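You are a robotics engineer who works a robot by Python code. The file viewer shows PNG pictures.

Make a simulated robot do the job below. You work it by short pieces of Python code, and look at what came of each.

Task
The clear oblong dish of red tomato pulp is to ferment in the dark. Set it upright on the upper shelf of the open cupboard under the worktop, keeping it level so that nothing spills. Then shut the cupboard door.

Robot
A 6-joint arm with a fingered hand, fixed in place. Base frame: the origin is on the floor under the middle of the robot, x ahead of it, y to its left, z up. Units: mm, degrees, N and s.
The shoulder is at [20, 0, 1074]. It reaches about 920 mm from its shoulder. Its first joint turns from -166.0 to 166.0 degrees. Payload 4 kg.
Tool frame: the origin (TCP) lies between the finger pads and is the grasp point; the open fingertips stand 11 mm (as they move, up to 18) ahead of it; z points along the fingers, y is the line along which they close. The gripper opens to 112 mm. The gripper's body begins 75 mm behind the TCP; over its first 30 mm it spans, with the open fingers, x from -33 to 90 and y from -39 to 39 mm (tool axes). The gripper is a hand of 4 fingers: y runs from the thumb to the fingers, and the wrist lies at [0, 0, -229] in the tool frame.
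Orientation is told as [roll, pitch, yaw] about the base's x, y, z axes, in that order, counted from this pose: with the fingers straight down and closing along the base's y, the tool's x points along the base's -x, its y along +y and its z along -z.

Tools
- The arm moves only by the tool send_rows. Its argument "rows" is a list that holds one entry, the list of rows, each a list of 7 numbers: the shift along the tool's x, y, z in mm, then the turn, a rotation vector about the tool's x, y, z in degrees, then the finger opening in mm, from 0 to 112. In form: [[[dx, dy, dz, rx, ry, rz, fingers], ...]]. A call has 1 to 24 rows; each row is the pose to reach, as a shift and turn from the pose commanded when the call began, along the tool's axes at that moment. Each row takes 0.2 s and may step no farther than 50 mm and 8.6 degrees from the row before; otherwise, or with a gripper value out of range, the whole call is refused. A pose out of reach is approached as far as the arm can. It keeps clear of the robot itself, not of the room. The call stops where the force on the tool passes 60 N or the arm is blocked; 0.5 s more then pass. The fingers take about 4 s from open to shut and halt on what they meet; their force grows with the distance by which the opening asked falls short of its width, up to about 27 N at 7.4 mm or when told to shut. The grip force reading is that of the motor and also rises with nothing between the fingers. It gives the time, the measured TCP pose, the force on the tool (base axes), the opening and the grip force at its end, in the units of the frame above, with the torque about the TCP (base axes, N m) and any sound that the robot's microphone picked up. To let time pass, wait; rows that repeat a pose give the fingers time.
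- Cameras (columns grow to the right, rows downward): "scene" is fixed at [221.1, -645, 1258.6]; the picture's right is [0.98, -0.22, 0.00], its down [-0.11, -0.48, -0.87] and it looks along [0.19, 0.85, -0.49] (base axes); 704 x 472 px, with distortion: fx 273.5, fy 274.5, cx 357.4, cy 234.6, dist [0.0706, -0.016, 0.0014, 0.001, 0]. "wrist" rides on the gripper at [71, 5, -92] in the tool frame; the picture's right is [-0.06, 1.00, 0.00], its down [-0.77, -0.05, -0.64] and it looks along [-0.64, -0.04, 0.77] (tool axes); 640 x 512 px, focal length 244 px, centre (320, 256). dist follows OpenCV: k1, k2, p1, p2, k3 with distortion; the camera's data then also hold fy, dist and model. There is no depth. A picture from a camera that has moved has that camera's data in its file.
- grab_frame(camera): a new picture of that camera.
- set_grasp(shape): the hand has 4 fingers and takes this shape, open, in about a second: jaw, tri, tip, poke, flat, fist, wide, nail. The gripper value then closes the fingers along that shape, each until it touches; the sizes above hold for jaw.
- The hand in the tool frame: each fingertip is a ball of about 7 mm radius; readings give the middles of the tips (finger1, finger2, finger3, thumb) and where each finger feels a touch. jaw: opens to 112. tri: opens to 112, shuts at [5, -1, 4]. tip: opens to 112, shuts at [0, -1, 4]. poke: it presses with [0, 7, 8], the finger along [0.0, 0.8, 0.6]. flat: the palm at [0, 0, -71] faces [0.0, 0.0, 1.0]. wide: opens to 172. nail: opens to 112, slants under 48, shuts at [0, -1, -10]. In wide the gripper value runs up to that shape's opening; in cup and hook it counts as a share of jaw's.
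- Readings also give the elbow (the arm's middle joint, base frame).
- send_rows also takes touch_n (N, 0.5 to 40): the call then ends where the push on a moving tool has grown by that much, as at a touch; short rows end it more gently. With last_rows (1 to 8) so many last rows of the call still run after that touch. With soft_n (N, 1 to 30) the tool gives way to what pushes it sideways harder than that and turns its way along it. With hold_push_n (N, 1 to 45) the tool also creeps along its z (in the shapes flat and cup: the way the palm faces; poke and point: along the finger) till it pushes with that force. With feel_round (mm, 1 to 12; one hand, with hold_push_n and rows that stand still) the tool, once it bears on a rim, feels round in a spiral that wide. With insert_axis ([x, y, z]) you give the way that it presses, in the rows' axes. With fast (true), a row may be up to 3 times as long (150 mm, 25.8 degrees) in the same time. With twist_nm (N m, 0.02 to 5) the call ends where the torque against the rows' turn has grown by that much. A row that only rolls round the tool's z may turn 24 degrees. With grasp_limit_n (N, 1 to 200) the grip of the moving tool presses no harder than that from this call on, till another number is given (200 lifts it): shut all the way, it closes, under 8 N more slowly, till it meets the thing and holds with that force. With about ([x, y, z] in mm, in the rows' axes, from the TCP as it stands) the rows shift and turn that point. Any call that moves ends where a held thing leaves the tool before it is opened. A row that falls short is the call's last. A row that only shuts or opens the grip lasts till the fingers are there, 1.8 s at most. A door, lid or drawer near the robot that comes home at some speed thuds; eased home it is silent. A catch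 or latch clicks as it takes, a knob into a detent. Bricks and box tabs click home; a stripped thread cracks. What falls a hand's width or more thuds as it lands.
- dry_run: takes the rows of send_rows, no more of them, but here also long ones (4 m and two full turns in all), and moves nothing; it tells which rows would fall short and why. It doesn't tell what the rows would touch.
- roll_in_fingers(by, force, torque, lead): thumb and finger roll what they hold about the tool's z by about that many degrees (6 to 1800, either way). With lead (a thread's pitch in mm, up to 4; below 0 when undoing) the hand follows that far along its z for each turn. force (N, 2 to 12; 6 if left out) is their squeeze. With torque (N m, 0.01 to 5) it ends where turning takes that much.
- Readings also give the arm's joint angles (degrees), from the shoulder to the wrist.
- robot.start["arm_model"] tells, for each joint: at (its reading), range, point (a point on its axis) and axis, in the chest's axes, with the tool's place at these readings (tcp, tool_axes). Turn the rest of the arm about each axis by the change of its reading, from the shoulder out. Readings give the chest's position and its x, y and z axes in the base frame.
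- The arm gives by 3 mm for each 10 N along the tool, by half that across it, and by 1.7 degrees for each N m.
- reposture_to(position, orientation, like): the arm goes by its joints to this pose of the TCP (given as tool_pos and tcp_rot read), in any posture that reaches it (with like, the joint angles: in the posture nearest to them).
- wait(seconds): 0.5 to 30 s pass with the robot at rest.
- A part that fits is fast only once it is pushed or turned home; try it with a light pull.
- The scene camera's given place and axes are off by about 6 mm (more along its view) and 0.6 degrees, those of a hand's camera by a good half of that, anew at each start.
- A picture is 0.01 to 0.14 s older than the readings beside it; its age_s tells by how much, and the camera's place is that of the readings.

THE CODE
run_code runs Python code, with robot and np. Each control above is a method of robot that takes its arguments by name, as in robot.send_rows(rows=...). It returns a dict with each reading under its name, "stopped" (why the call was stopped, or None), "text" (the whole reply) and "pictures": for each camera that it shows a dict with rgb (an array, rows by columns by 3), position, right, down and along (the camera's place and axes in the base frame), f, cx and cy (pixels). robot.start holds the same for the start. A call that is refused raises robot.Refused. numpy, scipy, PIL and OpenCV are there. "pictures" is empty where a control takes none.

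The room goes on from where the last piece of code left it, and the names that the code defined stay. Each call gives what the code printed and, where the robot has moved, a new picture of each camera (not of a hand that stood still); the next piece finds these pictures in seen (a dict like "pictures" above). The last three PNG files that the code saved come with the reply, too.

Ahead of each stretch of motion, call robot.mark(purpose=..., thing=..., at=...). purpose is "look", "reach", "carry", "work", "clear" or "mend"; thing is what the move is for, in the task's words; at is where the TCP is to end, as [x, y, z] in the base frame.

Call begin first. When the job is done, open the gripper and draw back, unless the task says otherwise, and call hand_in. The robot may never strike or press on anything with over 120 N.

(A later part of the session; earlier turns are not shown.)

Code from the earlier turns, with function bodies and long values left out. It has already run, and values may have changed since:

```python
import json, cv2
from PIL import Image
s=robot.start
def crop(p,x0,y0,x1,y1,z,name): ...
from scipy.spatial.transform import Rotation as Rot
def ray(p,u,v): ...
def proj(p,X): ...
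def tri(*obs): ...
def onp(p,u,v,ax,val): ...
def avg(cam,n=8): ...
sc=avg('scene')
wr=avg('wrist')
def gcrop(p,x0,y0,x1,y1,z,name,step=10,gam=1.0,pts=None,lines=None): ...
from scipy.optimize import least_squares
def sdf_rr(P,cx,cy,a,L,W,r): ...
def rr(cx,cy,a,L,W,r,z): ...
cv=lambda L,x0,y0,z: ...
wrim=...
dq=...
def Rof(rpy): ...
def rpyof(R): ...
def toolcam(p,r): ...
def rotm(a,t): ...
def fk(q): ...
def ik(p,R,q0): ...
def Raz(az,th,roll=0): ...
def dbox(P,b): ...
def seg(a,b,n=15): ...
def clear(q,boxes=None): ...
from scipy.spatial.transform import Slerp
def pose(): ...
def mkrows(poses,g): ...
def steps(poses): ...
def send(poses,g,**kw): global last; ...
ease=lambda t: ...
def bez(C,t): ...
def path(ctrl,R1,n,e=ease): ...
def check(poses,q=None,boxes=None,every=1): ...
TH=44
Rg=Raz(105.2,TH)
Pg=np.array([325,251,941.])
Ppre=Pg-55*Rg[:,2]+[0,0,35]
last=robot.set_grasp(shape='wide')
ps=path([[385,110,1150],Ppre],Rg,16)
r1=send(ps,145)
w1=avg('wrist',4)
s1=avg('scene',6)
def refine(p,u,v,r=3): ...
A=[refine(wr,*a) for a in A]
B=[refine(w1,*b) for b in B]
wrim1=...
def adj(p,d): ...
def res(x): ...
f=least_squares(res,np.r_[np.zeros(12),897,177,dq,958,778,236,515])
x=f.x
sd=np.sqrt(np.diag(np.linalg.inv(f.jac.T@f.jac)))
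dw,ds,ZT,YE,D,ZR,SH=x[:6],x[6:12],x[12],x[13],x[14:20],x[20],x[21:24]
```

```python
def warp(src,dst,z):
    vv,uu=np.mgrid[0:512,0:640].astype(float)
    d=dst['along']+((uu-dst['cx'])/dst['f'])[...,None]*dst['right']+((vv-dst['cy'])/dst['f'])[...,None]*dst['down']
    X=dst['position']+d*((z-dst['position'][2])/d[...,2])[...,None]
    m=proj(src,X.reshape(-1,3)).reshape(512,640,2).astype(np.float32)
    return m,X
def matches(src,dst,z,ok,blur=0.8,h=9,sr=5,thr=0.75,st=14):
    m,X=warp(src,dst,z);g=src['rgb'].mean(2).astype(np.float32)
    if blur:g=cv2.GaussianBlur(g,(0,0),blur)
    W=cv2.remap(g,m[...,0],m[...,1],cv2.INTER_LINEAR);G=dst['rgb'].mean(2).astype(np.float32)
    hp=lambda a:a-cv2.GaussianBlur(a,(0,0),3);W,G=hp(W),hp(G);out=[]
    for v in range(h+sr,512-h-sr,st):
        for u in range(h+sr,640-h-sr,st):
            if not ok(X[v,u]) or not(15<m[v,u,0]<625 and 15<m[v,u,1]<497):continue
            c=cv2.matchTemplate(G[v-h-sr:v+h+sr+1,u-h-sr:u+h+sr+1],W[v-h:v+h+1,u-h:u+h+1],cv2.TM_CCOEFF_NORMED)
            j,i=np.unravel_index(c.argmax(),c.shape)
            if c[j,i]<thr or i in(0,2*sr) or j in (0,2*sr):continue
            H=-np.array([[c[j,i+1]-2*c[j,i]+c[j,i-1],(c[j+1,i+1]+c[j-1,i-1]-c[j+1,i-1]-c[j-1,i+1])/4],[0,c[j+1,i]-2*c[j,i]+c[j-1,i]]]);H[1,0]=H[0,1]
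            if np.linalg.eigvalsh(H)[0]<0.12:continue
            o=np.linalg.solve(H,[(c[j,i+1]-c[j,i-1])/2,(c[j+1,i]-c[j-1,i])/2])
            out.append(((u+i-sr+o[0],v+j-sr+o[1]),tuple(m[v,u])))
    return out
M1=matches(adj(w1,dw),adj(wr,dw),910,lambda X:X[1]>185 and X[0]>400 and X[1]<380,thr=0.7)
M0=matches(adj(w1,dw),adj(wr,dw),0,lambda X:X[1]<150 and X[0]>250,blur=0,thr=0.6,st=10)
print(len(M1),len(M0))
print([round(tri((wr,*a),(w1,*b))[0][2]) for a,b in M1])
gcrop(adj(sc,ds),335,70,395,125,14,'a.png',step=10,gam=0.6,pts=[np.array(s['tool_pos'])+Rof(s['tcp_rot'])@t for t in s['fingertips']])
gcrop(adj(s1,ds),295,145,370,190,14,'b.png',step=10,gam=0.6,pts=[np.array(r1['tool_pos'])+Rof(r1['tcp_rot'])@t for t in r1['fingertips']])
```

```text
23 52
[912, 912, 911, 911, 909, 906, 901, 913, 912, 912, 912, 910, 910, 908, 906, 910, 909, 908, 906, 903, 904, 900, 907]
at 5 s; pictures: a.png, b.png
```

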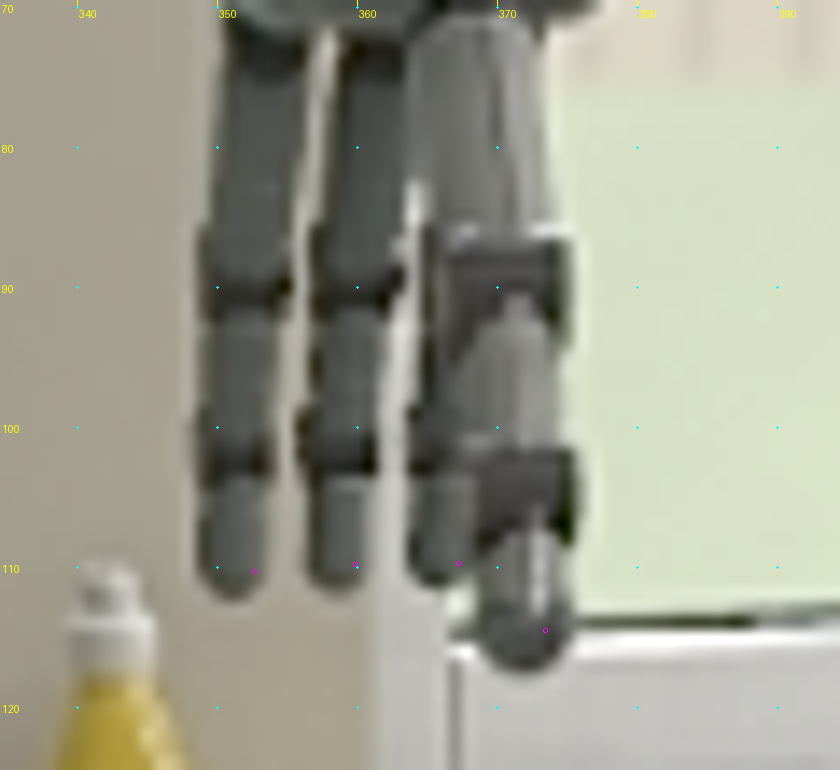

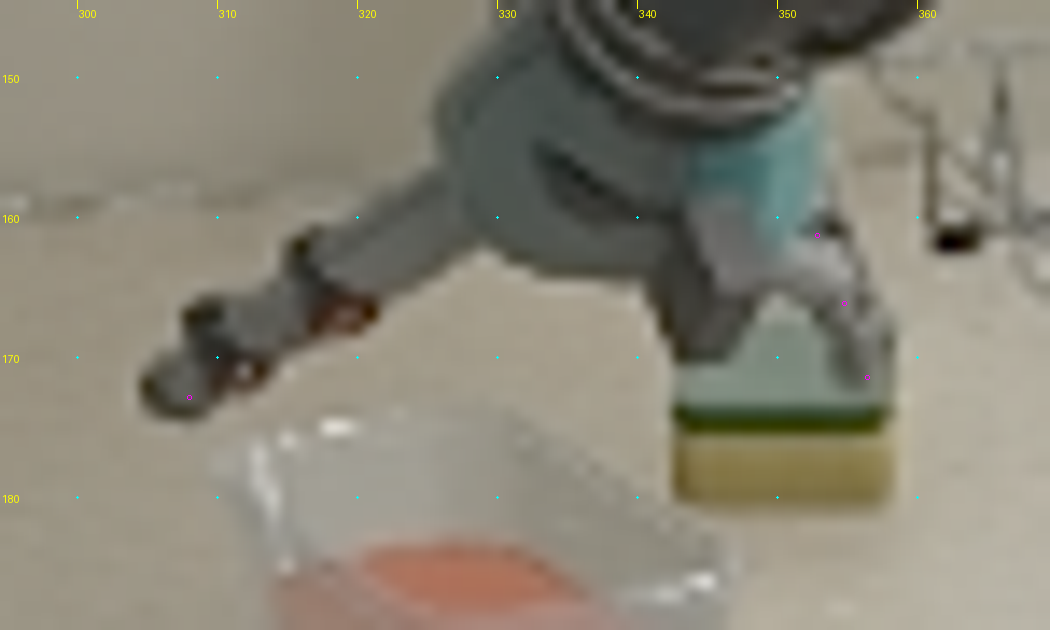

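```python
tips=lambda r:np.array([np.array(r['tool_pos'])+Rof(r['tcp_rot'])@t for t in r['fingertips']])
KN=[(tips(s)[0],(351.1,109.7)),(tips(s)[1],(358.6,109.2)),(tips(s)[2],(366,108.9)),(tips(s)[3],(372,114.3)),(tips(r1)[3],(306.9,172.0))]
def res2(x):
    dw,ds,zt,ye,D,zr=x[:6],x[6:12],x[12],x[13],x[14:20],x[20]
    a,b,c=adj(wr,dw),adj(adj(w1,dw),x[24:30]),adj(sc,ds);r=[dw[:3]/2.2,dw[3:]/0.25,ds[:3]/5,ds[3:]/0.45,x[24:27]/0.6,x[27:30]/0.1]
    for u,v in M1: r.append((proj(a,onp(b,*v,2,zt))[0]-u)/0.5)
    for u,v in M0: r.append((proj(a,onp(b,*v,2,0))[0]-u)/1.0)
    for X,u in KN: r.append((proj(c,X)[0]-u)/0.6)
    r.append([(onp(a,u,v,2,zt)[1]-ye)/1.5 for u,v in [(438,0),(417,128),(398,245)]])
    r.append([(onp(b,u,v,2,zt)[1]-ye)/1.5 for u,v in [(165,273),(250,293.5),(430,335),(630,383)]])
    r.append([(onp(c,u,v,2,zt)[1]-ye)/6 for u,v in [(287.5,210.),(300,209.2),(368,202),(455,194.5)]])
    r.append((proj(c,onp(b,499,106.5,2,zt))[0]-[358.2,180.6])/0.8)
    r.append((proj(c,onp(b,440,81,2,zt))[0]-[342.6,180.4])/0.8)
    r.append(sdf_rr(np.array([onp(a,u,v,2,zr) for u,v in wrim[:13]]),*D)/1.5)
    r.append(sdf_rr(np.array([onp(b,u,v,2,zr) for u,v in wrim1]),*D)/0.8)
    X=x[21:24];r.append((proj(c,X)[0]-[434.5,270.5])/0.8);r.append((proj(a,X)[0]-[382,210.5])/1.0)
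    r.append([(onp(c,u,v,2,X[2])[1]-X[1])/4 for u,v in [(308,290.5),(370,280.5)]]+[(onp(a,u,v,2,X[2])[1]-X[1])/2 for u,v in [(404.3,2),(394,104)]])
    return np.concatenate([np.ravel(k) for k in r])
f=least_squares(res2,np.r_[x[:24],np.zeros(6)],loss='soft_l1');x=f.x
sd=np.sqrt(np.diag(np.linalg.inv(f.jac.T@f.jac)))
print(np.round(x,2).tolist());print(sd);print(f.fun)
dw,ds,ZT,YE,D,ZR,SH=x[:6],x[6:12],x[12],x[13],x[14:20],x[20],x[21:24]
C=adj(sc,ds);W1=adj(w1,dw)
print('under edge',[onp(C,u,v,1,YE) for u,v in [(288,216.2),(300,215.3),(368,208.3),(455,199.3)]])
print('plate',[onp(C,u,v,2,SH[2]+25) for u,v in [(311,263),(356.5,261),(334,248.5),(333,274.5)]])
print('glass',[onp(C,u,v,2,SH[2]) for u,v in [(396,245),(389,241),(403,241),(387,230),(360,233),(326,241)]])
for z in (870,875,880):print('door top', [onp(C,u,v,2,z) for u,v in [(263.5,391.5),(275.7,390),(291.5,217),(297,217)]],[onp(W1,u,v,2,z) for u,v in [(195,284),(183,317),(180,280)]])
print('forearm',[onp(adj(s1,ds),u,v,1,-7) for u,v in [(298,48),(330,30),(327,96),(352,66),(343,128),(374,110)]])
print(fk(r1['joint angles'])[2])
gcrop(C,300,160,370,220,12,'b.png',lines=[rr(*D,ZR),rr(*D[:3],D[3]-26,D[4]-26,18,ZT)])
```

```text
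[1.49, 0.16, 0.64, 0.43, -0.11, -0.02, 4.27, -8.35, 1.25, 0.09, -0.0, 0.44, 910.61, 172.39, 324.28, 241.85, 105.16, 161.2, 89.15, 23.58, 970.29, 765.5, 231.21, 529.82, 0.27, 0.01, 0.24, 0.01, 0.02, -0.02]
[1.3 0.8 1.8 0.1 0.1 0.2 3.4 4.6 3.9 0.3 0.2 0.3 2.  1.4 1.2 1.6 0.4 3.  1.8 1.6 3.3 5.4 3.  6.  0.7 0.6 0.6 0.1 0.1 0.1]
[ 0.7  0.1  0.3  1.7 -0.4 -0.1  0.9 -1.7  0.3  0.2 -0.   1.   0.5  0.   0.4  0.1  0.2 -0.2 -0.1 -0.1  0.  -0.1  0.1 -0.   0.  -0.1  0.1 -0.1  0.1 -0.1  0.1
 -0.1 -0.3  0.2 -0.2  0.2 -0.  -0.1 -0.1 -0.   0.2 -0.1 -0.  -0.1  0.1 -0.   0.1 -0.1  0.  -0.1  0.3 -0.1 -0.   0.1  0.2 -0.1  0.2 -0.   0.4 -0.1 -0.1 -0.1
 -0.6  1.  -0.  -0.2  0.1 -0.2 -0.3 -0.6 -0.1 -0.3  0.1 -0.2 -0.3 -0.5 -0.1 -0.2  0.1 -0.   0.1  0.4  0.1  0.4 -0.1 -0.2  0.1  0.2  0.1  0.5  0.1  0.  -0.1
 -0.1  0.1  0.2  0.1  0.4  0.  -0.2 -0.1 -0.1  0.1  0.3  0.   0.4 -0.  -0.1 -0.1 -0.4 -0.   0.   0.1  0.2  0.   0.3 -0.   0.1  0.   0.  -0.   0.   0.  -0.
  0.   0.2  0.   0.1  0.   0.2  0.   0.1  0.   0.2  0.  -0.   0.  -0.1  0.   0.2 -0.1  0.1 -0.  -0.1 -0.  -0.  -0.1 -0.1 -0.1 -0.2 -0.  -0.2 -0.   0.2 -0.1
  0.2 -0.1 -0.2 -0.1 -0.3 -0.1 -0.2 -0.1  0.2 -0.1 -0.2 -0.1 -0.3  0.5  0.   0.1 -0.1  0.   0.3 -0.1 -0.5  0.3  0.7  0.   0.6  1.7  0.  -0.4 -0.1 -0.7 -0.2
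 -0.7  0.1 -1.6 -0.8  0.4  0.2  0.5 -0.6  0.4  0.3  0.8  0.1 -0.3 -0.7 -0.8 -0.   0.3 -0.1 -0.2  0.2  1.   0.9  0.3 -0.7 -0.2 -0.4  0.2 -0.   1.  -0.1 -0.3
 -0.3  0.   0.4  1.  -0.3  0.3 -0.3 -0.7 -0.6 -0.6  0.6  0.   0.8 -0.3  0.1 -0.4  0.5]
under edge [array([185.4, 172.4, 888.8]), array([222.5, 172.4, 887.7]), array([447. , 172.4, 888.2]), array([765.4, 172.4, 888.2])]
plate [array([244.1, 380.3, 554.8]), array([444.3, 347.6, 554.8]), array([361.6, 474.6, 554.8]), array([327.1, 275.7, 554.8])]
glass [array([678.6, 472.9, 529.8]), array([656.8, 518.7, 529.8]), array([727.4, 501.8, 529.8]), array([684.3, 634.9, 529.8]), array([529.5, 637.1, 529.8]), array([336.6, 595.9, 529.8])]
door top [array([ 145.7, -374.5,  870. ]), array([ 162.6, -376.7,  870. ]), array([194.5, 204. , 870. ]), array([212.1, 199.8, 870. ])] [array([199.8, 163.5, 870. ]), array([196.6, 126.8, 870. ]), array([182.2, 164. , 870. ])]
door top [array([ 146.7, -377.9,  875. ]), array([ 163.4, -380. ,  875. ]), array([194.9, 193.3, 875. ]), array([212.3, 189.2, 875. ])] [array([202.6, 164.2, 875. ]), array([199.5, 128.2, 875. ]), array([185.4, 164.7, 875. ])]
door top [array([ 147.7, -381.3,  880. ]), array([ 164.2, -383.3,  880. ]), array([195.3, 182.7, 880. ]), array([212.5, 178.5, 880. ])] [array([205.4, 164.8, 880. ]), array([202.3, 129.5, 880. ]), array([188.5, 165.3, 880. ])]
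forearm [array([ 258.7,   -7. , 1308.8]), array([ 320.2,   -7. , 1336.3]), array([ 307.5,   -7. , 1230.9]), array([ 360.8,   -7. , 1281.7]), array([ 338.7,   -7. , 1169.1]), array([ 408.5,   -7. , 1202.5])]
[[  20.6   -0.2  909.8]
 [  20.6   -0.2 1074.5]
 [  73.1   -1.4 1178.5]
 [ 229.    -5.  1404.5]
 [ 357.    -7.9 1217.1]
 [ 378.7   52.6 1173.4]
 [ 365.5  101.2 1124.8]]
at 5 s; pictures: b.png
```

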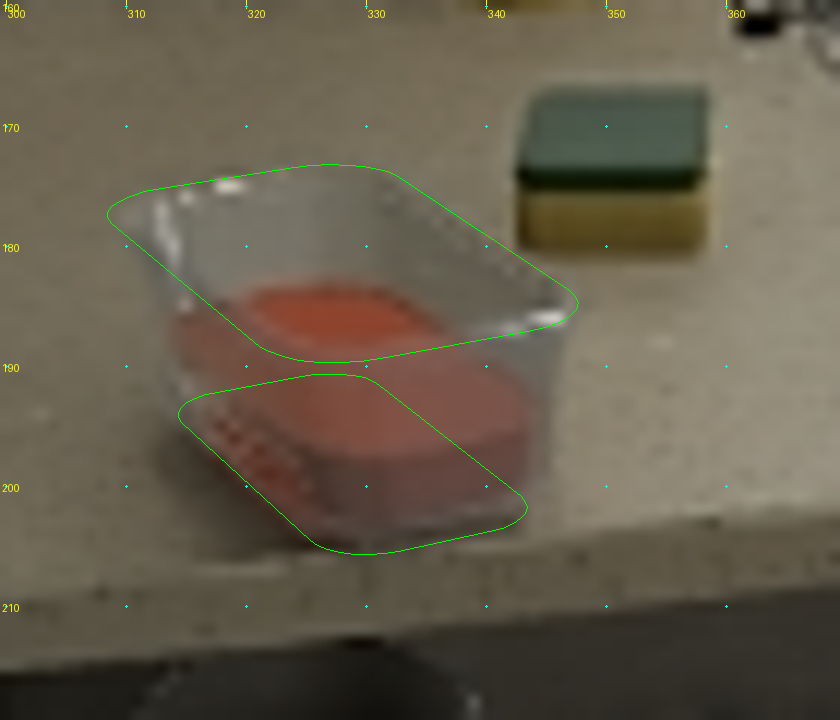

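```python
wa=toolcam(adj(wr,dw),s);wb=toolcam(adj(w1,dw),r1)
for xx in (26,27.5):
  print('112 f1',[onp(wa,u,v,0,xx) for u,v in [(477.4,203.5),(489.6,251.3),(446,403)]],s['fingertips'][0])
  print('145 f1',[onp(wb,u,v,0,xx) for u,v in [(537.8,216.8),(544,270.6),(446,403)]],r1['fingertips'][0])
for xx in (9,10.5):
  print('112 th',[onp(wa,u,v,0,xx) for u,v in [(173,257.5),(170.5,304.5)]],s['fingertips'][3])
  print('145 th',[onp(wb,u,v,0,xx) for u,v in [(123,277),(140.4,319.5)]],r1['fingertips'][3])
print('disc edges',[onp(wb,u,v,0,26.5) for u,v in [(507,267),(582,282),(508,216),(564,224)]])
print('inner prox',[onp(wb,u,v,0,19) for u,v in [(421,360),(445,335),(468,308),(490,283)]])
print('inner prox112',[onp(wa,u,v,0,19) for u,v in [(408,372),(424,328),(438,290),(455,268)]])
```

```text
112 f1 [array([ 26. ,  59.7, -11.2]), array([ 26. ,  49.9, -38.2]), array([ 26. ,  23.5, -75.9])] [18.6, 61.4, 5.4]
145 f1 [array([ 26. ,  72.6, -23.1]), array([ 26. ,  57.9, -47.5]), array([ 26. ,  22.9, -76.5])] [18.4, 78.9, -6.0]
112 f1 [array([ 27.5,  57.9, -13.9]), array([ 27.5,  48.5, -40. ]), array([ 27.5,  22.9, -76.4])] [18.6, 61.4, 5.4]
145 f1 [array([ 27.5,  70.3, -25.4]), array([ 27.5,  56.2, -48.9]), array([ 27.5,  22.3, -77. ])] [18.4, 78.9, -6.0]
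112 th [array([  9. , -60.6, -12.4]), array([  9. , -49. , -38.1])] [0.1, -64.3, 2.6]
145 th [array([  9. , -75.9, -24. ]), array([  9. , -56.6, -44.6])] [0.2, -80.5, -7.8]
112 th [array([ 10.5, -59. , -14.3]), array([ 10.5, -47.7, -39.4])] [0.1, -64.3, 2.6]
145 th [array([ 10.5, -73.9, -25.7]), array([ 10.5, -55.1, -45.8])] [0.2, -80.5, -7.8]
disc edges [array([ 26.5,  49.6, -46.1]), array([ 26.5,  62.9, -52.2]), array([ 26.5,  63.4, -22.4]), array([ 26.5,  76.3, -28.6])]
inner prox [array([ 19. ,  23.6, -65.7]), array([ 19. ,  30.9, -59.9]), array([ 19. ,  39.4, -52.6]), array([ 19. ,  49.1, -44.4])]
inner prox112 [array([ 19. ,  20.8, -67.5]), array([ 19. ,  27.4, -57.2]), array([ 19. ,  35. , -45.4]), array([ 19. ,  43.1, -37. ])]
at 5 s; pictures: none, as the robot has not moved
```

```python
BOX={'top':([183,172,886],[2500,800,911]),'rail':([195,210,862],[800,800,890]),'right':([765,210,100],[800,800,890]),'next':([785,190,100],[2000,800,890]),'left':([195,210,100],[225,800,890]),'shelf':([215,230,512],[770,780,530]),'door':([145,-388,130],[215,200,884])}
for th in (46,48,50,52):
  for az in (90,95):
    for P in ([540,330,579],[545,325,579]):
        q,e=ik(np.array(P,float),Raz(az,th),[-20,90,0,60,-30,0,0])
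        print(th,az,P,q,round(e,1),clear(q))
def circ(p,X,r):
    d=X-p['position'];L=np.linalg.norm(d);d=d/L;a=np.cross(d,[0,0,1.]);a/=np.linalg.norm(a);b=np.cross(d,a)
    return [X+r*(np.cos(t)*a+np.sin(t)*b) for t in np.linspace(0,2*np.pi,30)]
ims=[]
for p,r,bx in [(wa,s,(150,220,230,320)),(wa,s,(415,175,495,275)),(wb,r1,(100,235,180,335)),(wb,r1,(458,185,538,285))]:
    gcrop(p,*bx,5,'t.png',gam=0.6,step=20,lines=[circ(p,np.array(t),7) for t in r['fingertips']]);ims.append(np.array(Image.open('t.png')))
Image.fromarray(np.hstack(ims)).save('t.png')
```

```text
46 90 [540, 330, 579] [-12.6 100.    0.   51.  -44.   12.5  29. ] 0.0 {'upper': (108, 'top'), 'fore': (75, 'top'), 'w': (111, 'top'), 'hand': (103, 'shelf'), 'cam': (159, 'rail')}
46 90 [545, 325, 579] [-11.9 100.6   0.   49.3 -44.4  13.7  29.4] 0.0 {'upper': (110, 'top'), 'fore': (80, 'top'), 'w': (115, 'top'), 'hand': (103, 'shelf'), 'cam': (159, 'rail')}
46 95 [540, 330, 579] [-12.  103.    0.   42.5 -47.1  19.7  29.6] 0.0 {'upper': (103, 'top'), 'fore': (80, 'top'), 'w': (117, 'top'), 'hand': (103, 'shelf'), 'cam': (159, 'rail')}
46 95 [545, 325, 579] [-11.4 103.9   0.   40.1 -47.7  21.1  30.5] 0.0 {'upper': (105, 'top'), 'fore': (86, 'top'), 'w': (121, 'top'), 'hand': (103, 'shelf'), 'cam': (159, 'rail')}
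48 90 [540, 330, 579] [-13.4  98.8   0.   52.4 -41.9  12.8  29. ] 0.0 {'upper': (108, 'top'), 'fore': (67, 'top'), 'w': (101, 'top'), 'hand': (105, 'shelf'), 'cam': (159, 'rail')}
48 90 [545, 325, 579] [-12.7  99.4   0.   50.8 -42.3  14.   29.3] 0.0 {'upper': (109, 'top'), 'fore': (72, 'top'), 'w': (104, 'top'), 'hand': (105, 'shelf'), 'cam': (159, 'rail')}
48 95 [540, 330, 579] [-12.9 101.5   0.   44.9 -44.7  19.6  28.9] 0.0 {'upper': (102, 'top'), 'fore': (72, 'top'), 'w': (106, 'top'), 'hand': (105, 'shelf'), 'cam': (159, 'rail')}
48 95 [545, 325, 579] [-12.2 102.3   0.   42.7 -45.3  21.   29.5] 0.0 {'upper': (104, 'top'), 'fore': (78, 'top'), 'w': (110, 'top'), 'hand': (105, 'shelf'), 'cam': (159, 'rail')}
50 90 [540, 330, 579] [-14.2  97.8   0.   53.6 -39.8  13.2  29.1] 0.0 {'upper': (108, 'top'), 'fore': (59, 'top'), 'w': (91, 'top'), 'hand': (106, 'shelf'), 'cam': (158, 'rail')}
50 90 [545, 325, 579] [-13.6  98.2   0.   52.1 -40.2  14.3  29.3] 0.0 {'upper': (109, 'top'), 'fore': (64, 'top'), 'w': (94, 'top'), 'hand': (106, 'shelf'), 'cam': (158, 'rail')}
50 95 [540, 330, 579] [-13.7 100.1   0.   46.8 -42.4  19.7  28.4] 0.0 {'upper': (102, 'top'), 'fore': (64, 'top'), 'w': (96, 'top'), 'hand': (106, 'shelf'), 'cam': (158, 'rail')}
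50 95 [545, 325, 579] [-13.  100.8   0.   44.8 -43.   21.   28.9] 0.0 {'upper': (103, 'top'), 'fore': (69, 'top'), 'w': (100, 'top'), 'hand': (106, 'shelf'), 'cam': (158, 'rail')}
52 90 [540, 330, 579] [-15.1  96.8   0.   54.6 -37.7  13.7  29.3] 0.0 {'upper': (109, 'top'), 'fore': (50, 'top'), 'w': (81, 'top'), 'hand': (105, 'rail'), 'cam': (158, 'rail')}
52 90 [545, 325, 579] [-14.4  97.2   0.   53.2 -38.1  14.8  29.4] 0.0 {'upper': (110, 'top'), 'fore': (56, 'top'), 'w': (85, 'top'), 'hand': (106, 'rail'), 'cam': (158, 'rail')}
52 95 [540, 330, 579] [-14.6  98.9   0.   48.4 -40.2  19.9  28.1] 0.0 {'upper': (102, 'top'), 'fore': (55, 'top'), 'w': (86, 'top'), 'hand': (105, 'rail'), 'cam': (158, 'rail')}
52 95 [545, 325, 579] [-13.9  99.6   0.   46.6 -40.7  21.1  28.4] 0.0 {'upper': (103, 'top'), 'fore': (61, 'top'), 'w': (90, 'top'), 'hand': (106, 'rail'), 'cam': (158, 'rail')}
at 5 s; pictures: t.png
```

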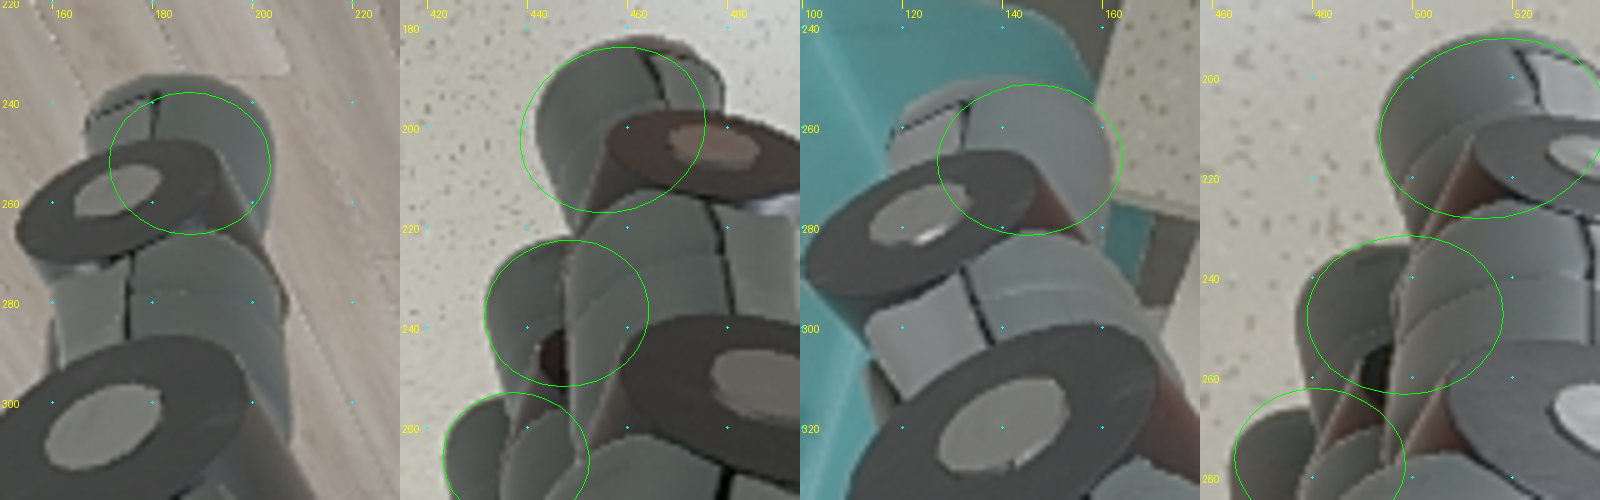

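```python
TH=48
Rg=Raz(105.2,TH);Pg=np.array([323.8,243.0,958.5])
robot.mark(purpose="reach",thing="clear oblong dish of red tomato pulp",at=Pg.tolist())
ps=path([Pg],Rg,7);print(steps(ps))
r2=send(ps,np.linspace(143,134,7))
w2=avg('wrist',4);s2=avg('scene',6)
W2=adj(w2,dw)
gcrop(W2,140,90,540,440,3,'a.png',step=20,lines=[rr(*D,ZR)])
gcrop(adj(s2,ds),295,150,370,220,12,'b.png',gam=0.7,lines=[rr(*D,ZR)],pts=tips(r2))
```

```text
(np.float64(13.79507941932311), np.float64(0.8519020194847305))
t: 6.3
tool_pos: [322.0, 241.6, 958.6]
tcp_rot: [-0.1, 42.2, -74.8]
contact_force: [-0.3, 1.0, -0.8]
torque: [0.02, -0.01, 0.02]
opening: 135.5
gripper_force: 0.1
shape: wide
fingertips: [[19.0, 74.2, -2.1], [-0.3, 74.6, -2.2], [-19.0, 74.1, -2.3], [0.1, -74.9, -4.4]]
joint angles: [-6.7, 31.8, 0.0, 131.5, -44.3, 18.0, 5.3]
elbow: [255.0, 26.3, 1386.4]
joints allow a turn about the tool's z of: [160.0, -170.0]
chest position: [0.6, -0.2, 1074.5]
chest axes: [[1.0, 0.0, 0.0], [0.0, 1.0, 0.0], [0.0, 0.0, 1.0]]
at 6 s; pictures: scene, wrist, a.png, b.png
```

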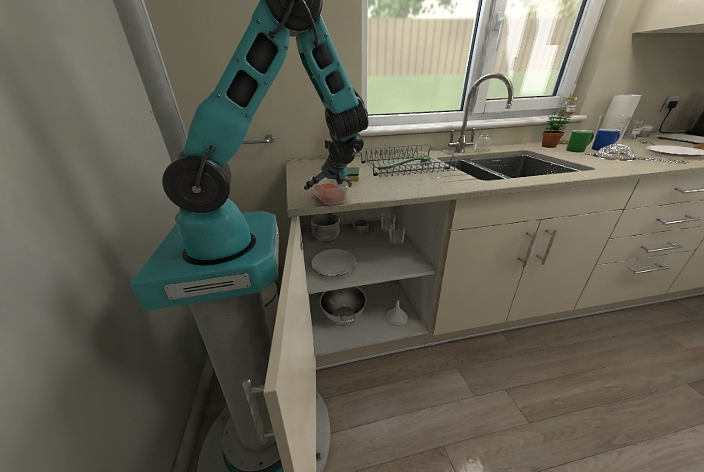

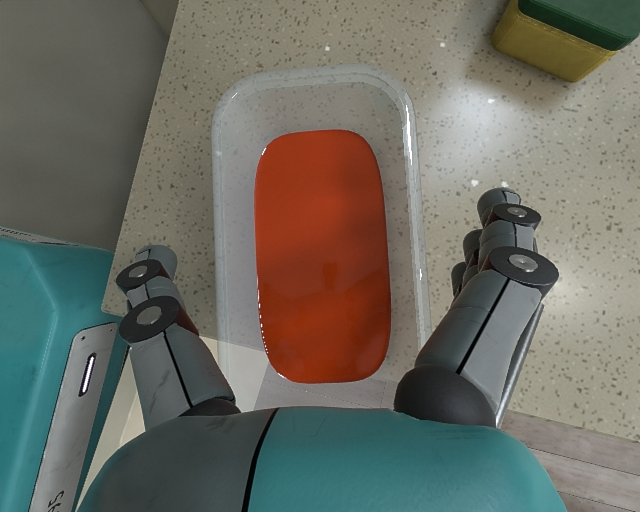

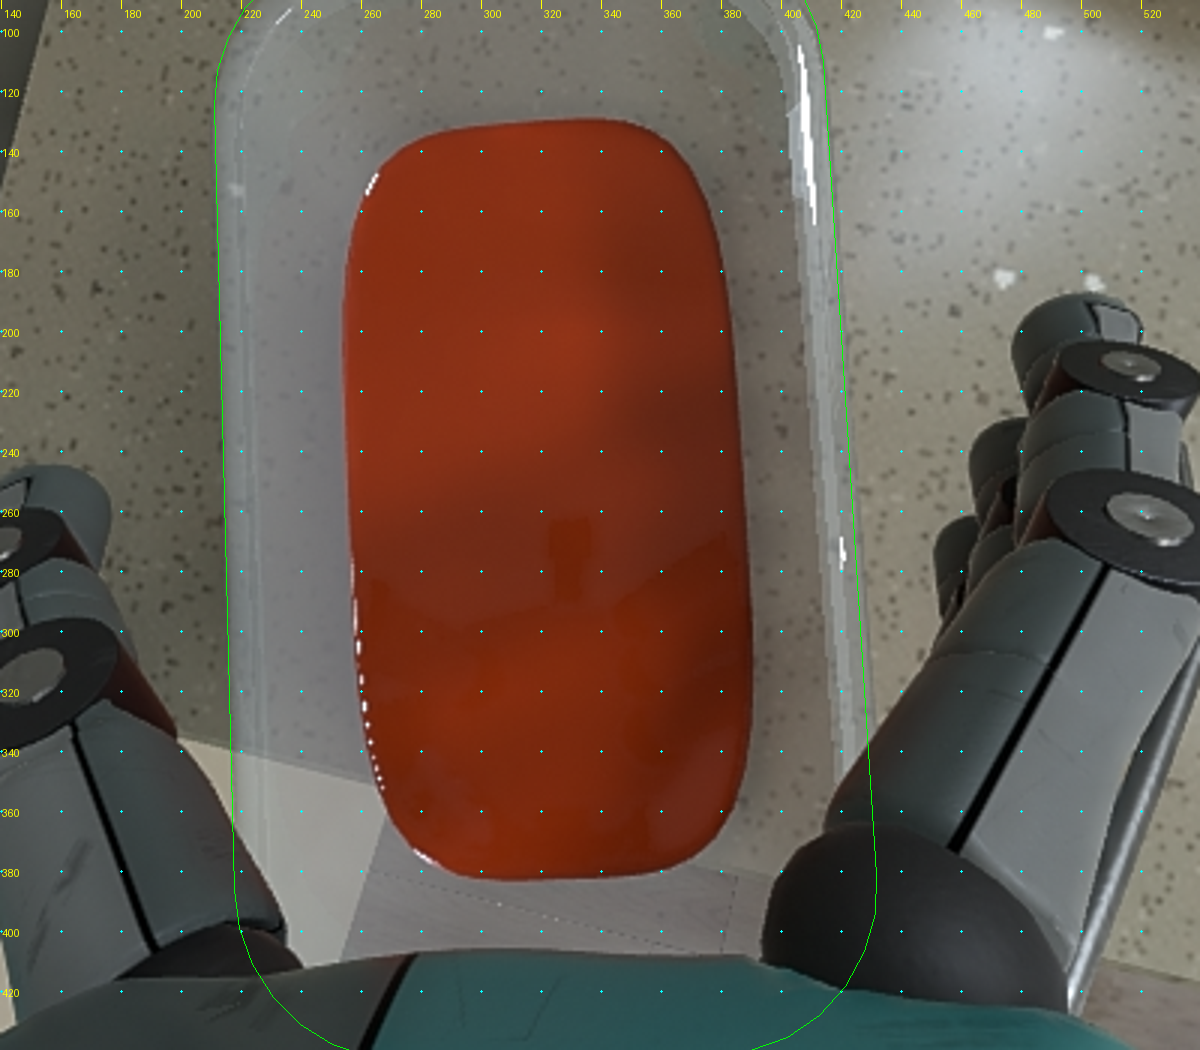

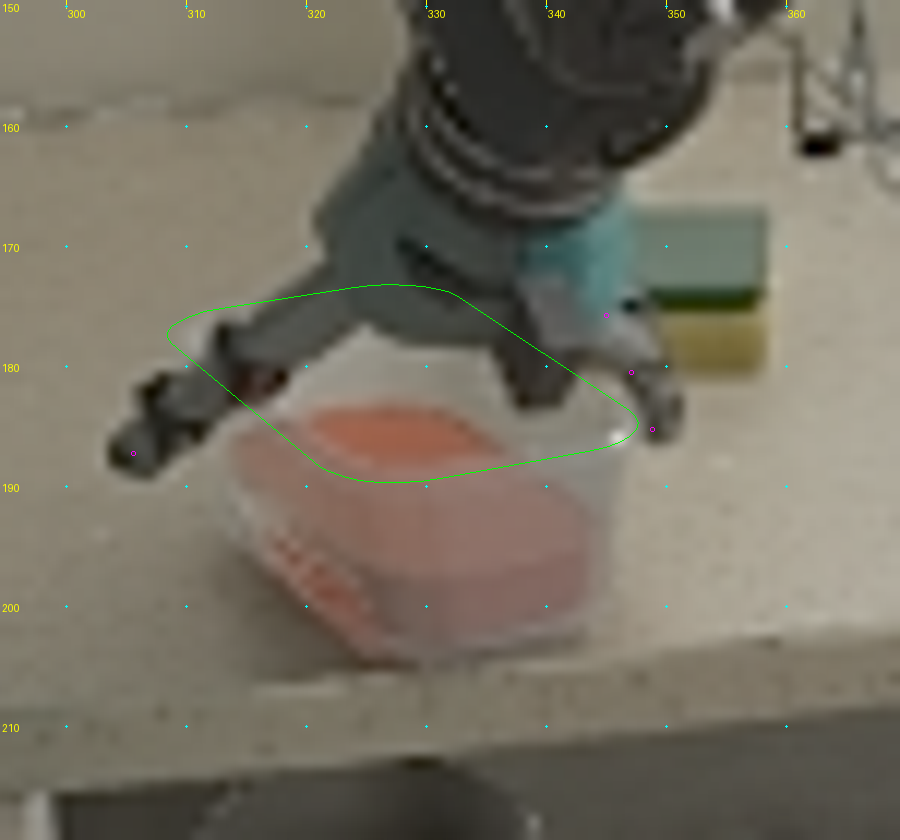

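```python
Pg=np.array([324.0,242.3,958.4])
r3=send([(Pg,Rg)]*4,[122,110,0,0],grasp_limit_n=16)
w3=avg('wrist',4);s3=avg('scene',6)
W3=adj(w3,dw)
gcrop(W3,140,40,540,440,3,'a.png',step=20,lines=[rr(*D,ZR)],pts=tips(r3))
gcrop(adj(s3,ds),295,150,370,220,12,'b.png',gam=0.7,lines=[rr(*D,ZR)],pts=tips(r3))
print(tips(r3))
```

```text
t: 8.0
tool_pos: [324.5, 243.8, 958.2]
tcp_rot: [-0.3, 41.7, -74.8]
contact_force: [-0.1, -0.6, 0.8]
mean force: [0.81, -0.28, 0.84]
torque: [-0.01, -0.03, 0.07]
opening: 110.7
gripper_force: 5.2
shape: wide
fingertips: [[18.9, 58.0, 6.0], [0.2, 57.8, 6.5], [-18.9, 60.2, 5.7], [0.0, -59.7, 4.6]]
touch: [-, -, [-20.6, 45.6, -35.7], [-1.9, -45.5, -18.1]]
joint angles: [-7.0, 31.7, 0.0, 130.9, -43.9, 18.5, 6.0]
elbow: [254.0, 29.1, 1385.3]
joints allow a turn about the tool's z of: [160.0, -170.0]
chest position: [0.6, -0.2, 1074.5]
chest axes: [[1.0, 0.0, 0.0], [0.0, 1.0, 0.0], [0.0, 0.0, 1.0]]
[[375.6 276.7 966.1]
 [379.  263.5 953.3]
 [385.2 249.8 941.1]
 [266.1 230.9 955. ]]
at 8 s; pictures: scene, wrist, a.png, b.png
```

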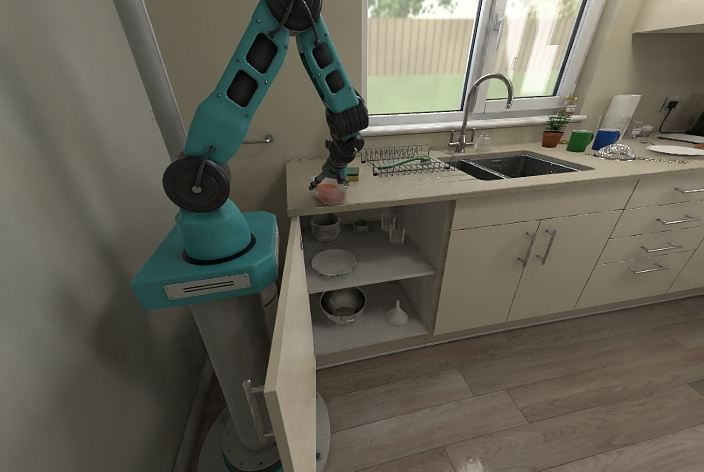

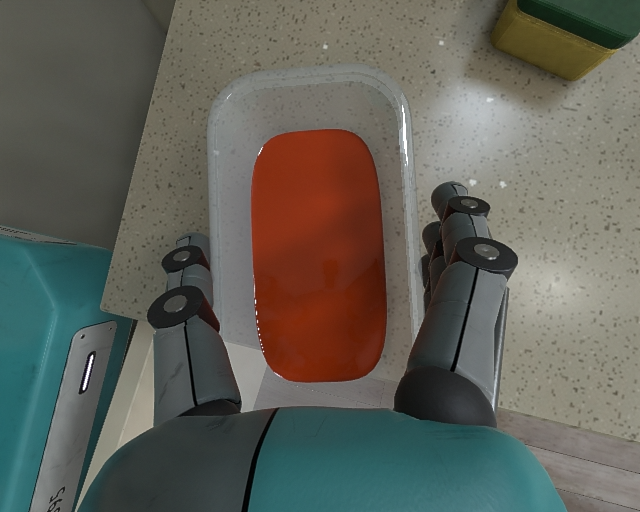

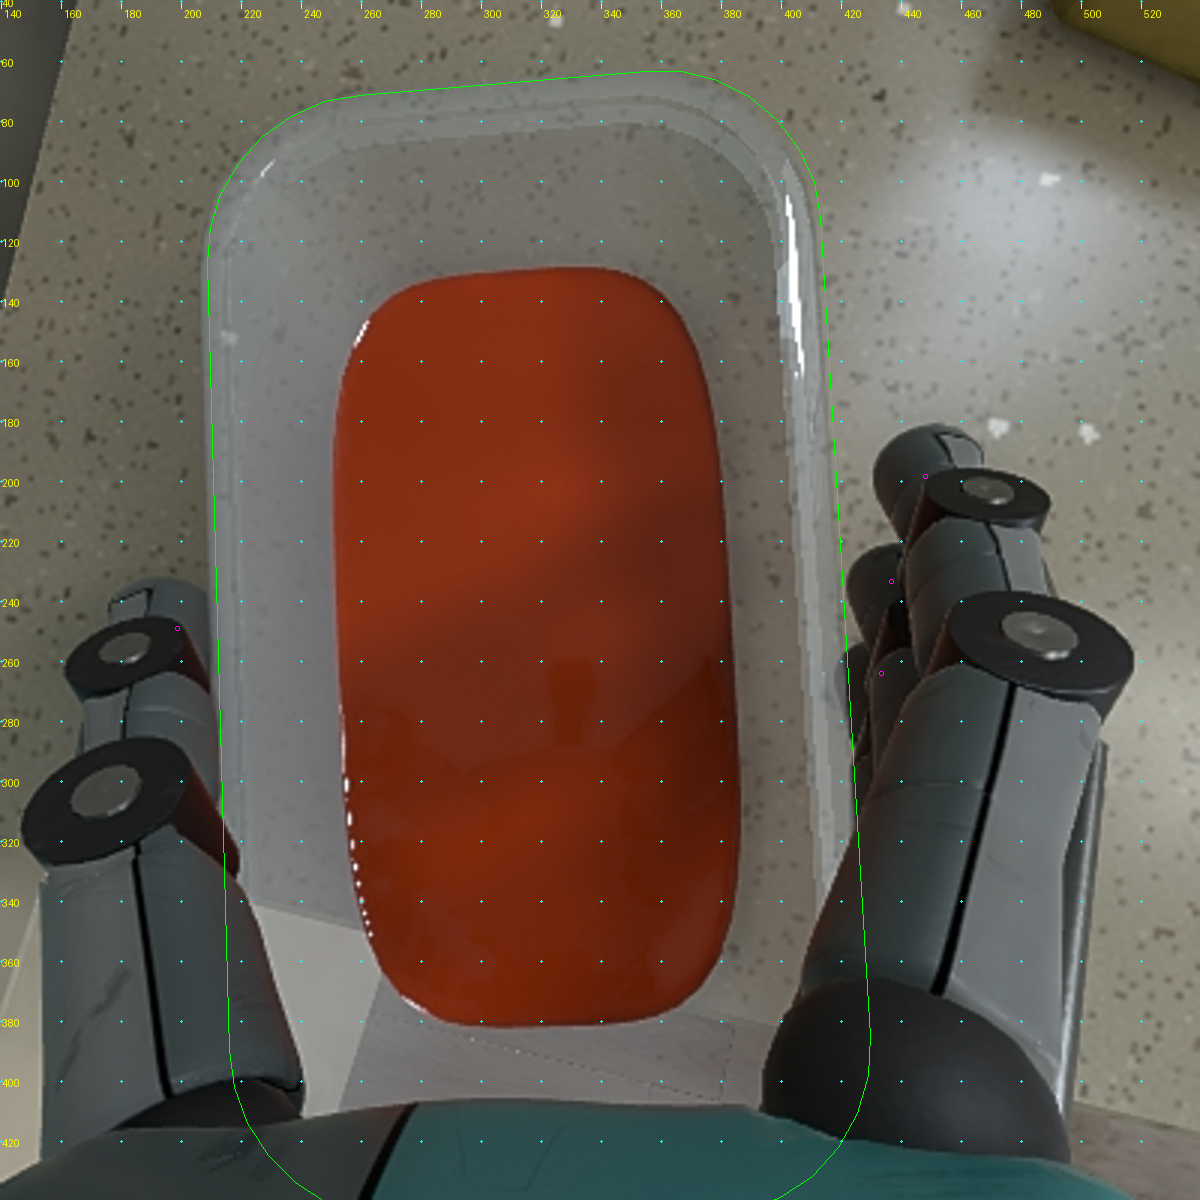

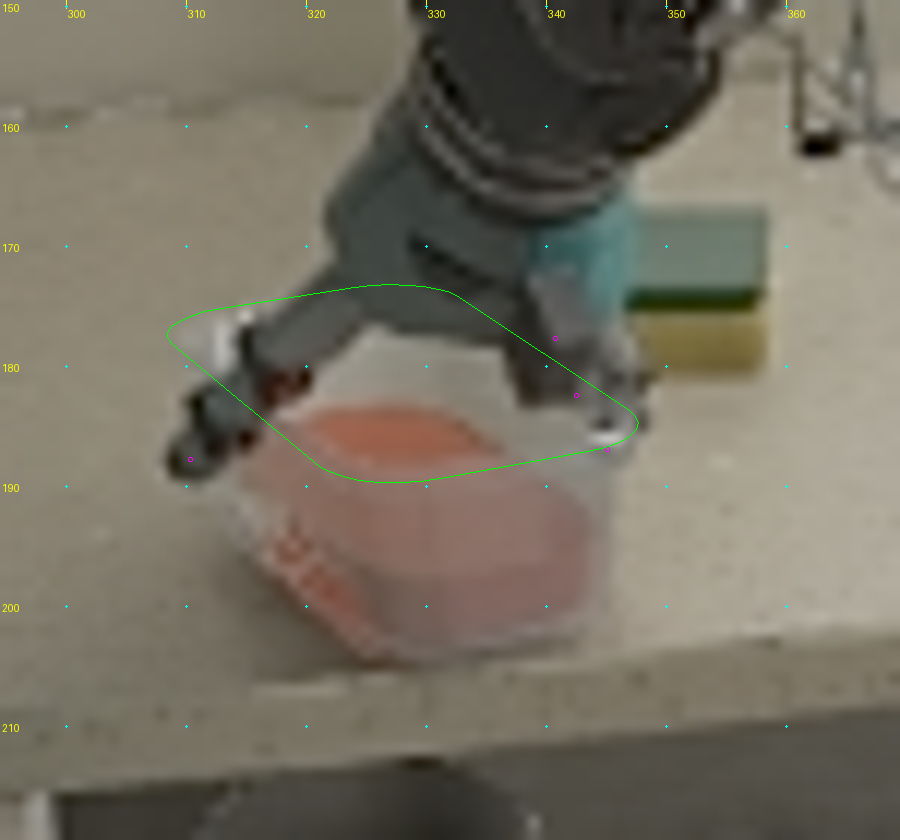

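```python
last=robot.wait(seconds=0.8);print(last['text']);r3=last
w3=avg('wrist',3)
W3=adj(w3,dw)
gcrop(W3,140,40,540,440,3,'a.png',step=20,lines=[rr(*D,ZR)],pts=tips(r3))
print(tips(r3))
```

```text
t: 8.8
tool_pos: [324.4, 243.7, 958.3]
tcp_rot: [-0.3, 41.7, -74.8]
contact_force: [-1.0, -0.9, 1.1]
mean force: [-0.33, -0.2, 1.24]
torque: [-0.03, -0.01, 0.01]
opening: 109.8
gripper_force: 8.5
shape: wide
fingertips: [[18.5, 57.0, 6.3], [0.6, 56.9, 6.0], [-19.4, 58.8, 5.4], [0.1, -58.5, 5.3]]
touch: [-, -, [-21.2, 44.6, -35.4], [-1.4, -46.6, -17.0]]
joint angles: [-7.0, 31.7, 0.0, 130.9, -43.9, 18.5, 6.0]
elbow: [254.0, 29.1, 1385.3]
chest position: [0.6, -0.2, 1074.5]
chest axes: [[1.0, 0.0, 0.0], [0.0, 1.0, 0.0], [0.0, 0.0, 1.0]]
[[374.6 276.2 965.7]
 [378.1 263.1 954. ]
 [383.9 248.8 941.1]
 [267.  231.6 954.6]]
at 9 s; pictures: scene, wrist, a.png
```

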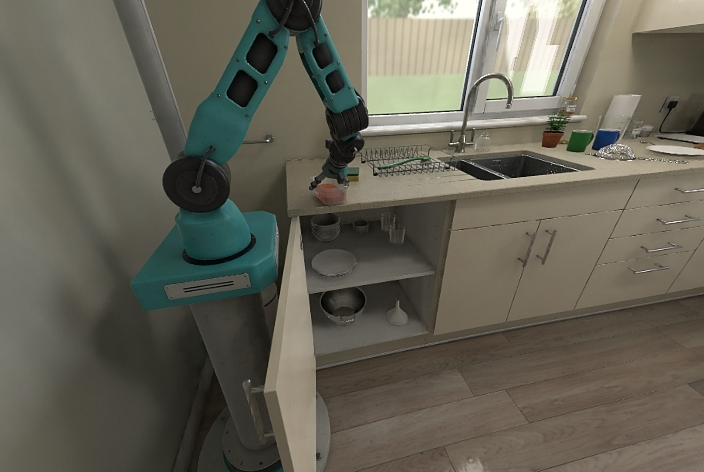

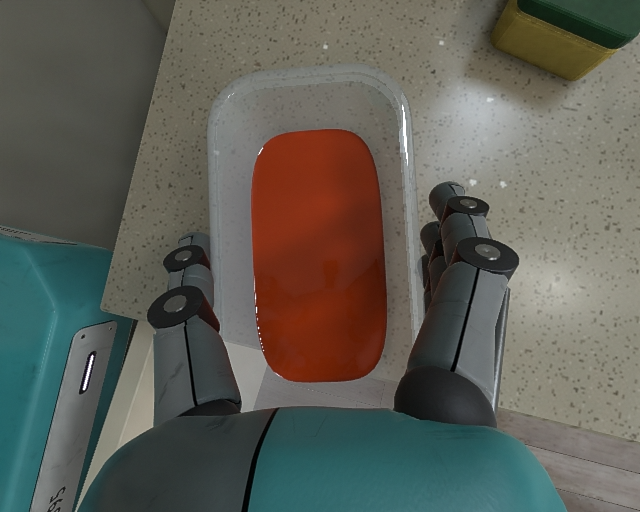

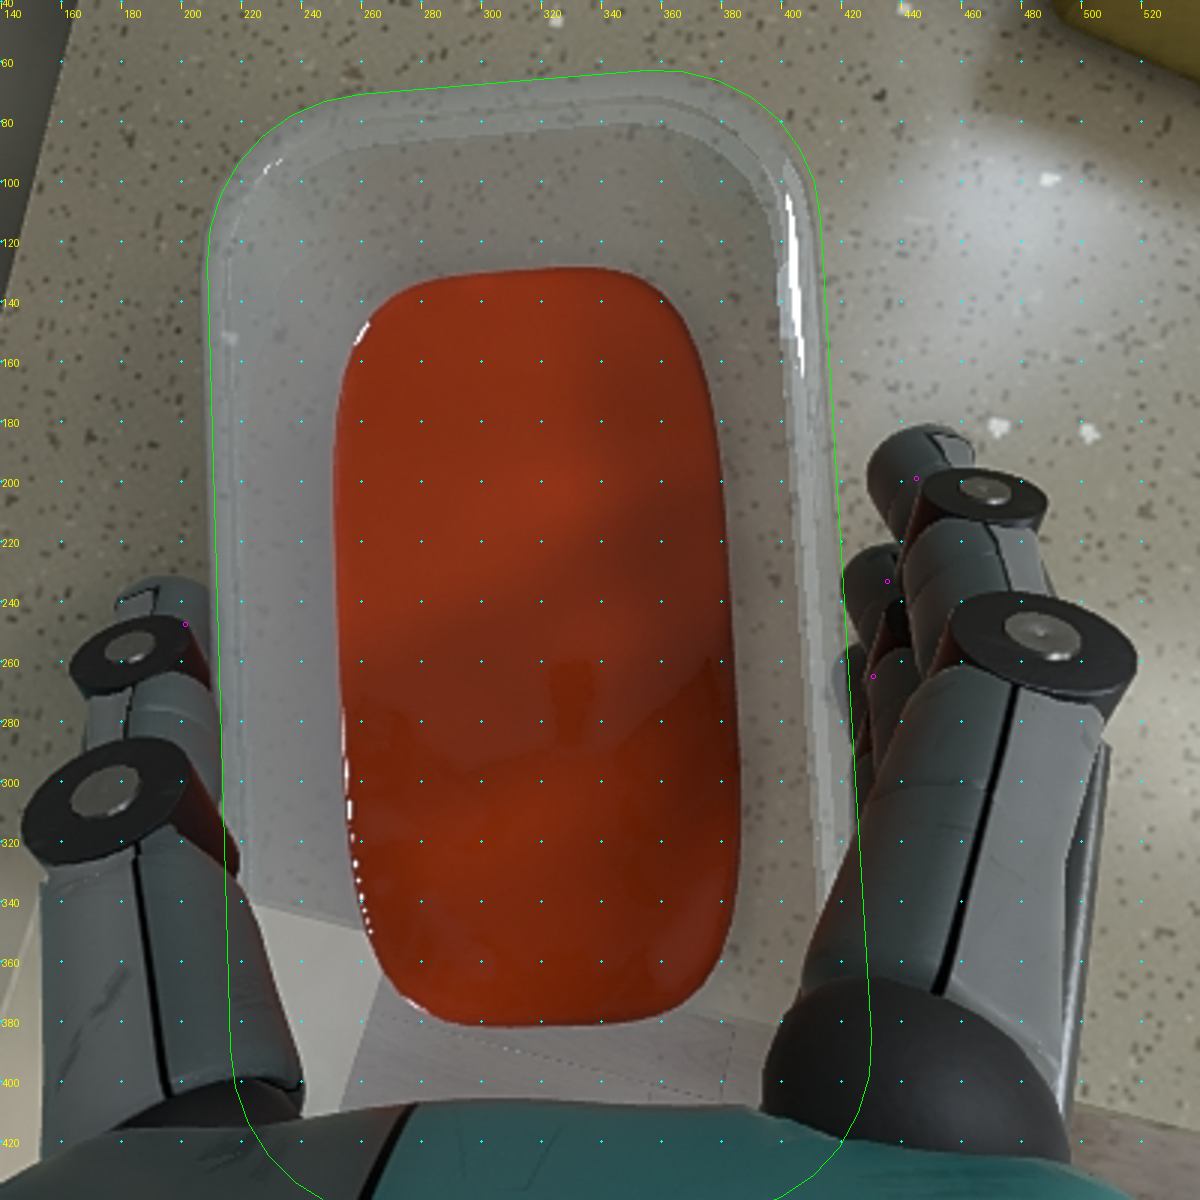

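```python
last=robot.wait(seconds=1.2);print(last['text']);r3=last
w3=avg('wrist',3)
W3=adj(w3,dw)
gcrop(W3,140,40,540,440,3,'a.png',step=20,lines=[rr(*D,ZR)],pts=tips(r3))
print(tips(r3))
```

```text
t: 10.0
tool_pos: [325.3, 243.4, 957.6]
tcp_rot: [-0.2, 41.7, -74.8]
contact_force: [0.3, -0.1, -0.2]
mean force: [-0.82, 0.2, 0.32]
torque: [0.03, -0.01, 0.03]
opening: 91.3
gripper_force: 15.7
shape: wide
fingertips: [[18.9, 50.0, 5.2], [0.0, 48.3, 6.3], [-18.7, 50.3, 4.9], [0.0, -48.6, 5.0]]
touch: [[18.8, 45.8, 5.5], [-1.0, 46.6, -17.9], [-19.5, 45.8, -34.5], [-0.5, -44.9, -15.7]]
joint angles: [-7.1, 31.8, 0.0, 131.0, -43.9, 18.2, 5.9]
elbow: [254.0, 29.1, 1385.3]
chest position: [0.6, -0.2, 1074.5]
chest axes: [[1.0, 0.0, 0.0], [0.0, 1.0, 0.0], [0.0, 0.0, 1.0]]
[[368.9 273.6 966.2]
 [370.8 260.2 952.8]
 [376.6 246.4 941.4]
 [277.5 233.8 954. ]]
at 10 s; pictures: scene, wrist, a.png
```

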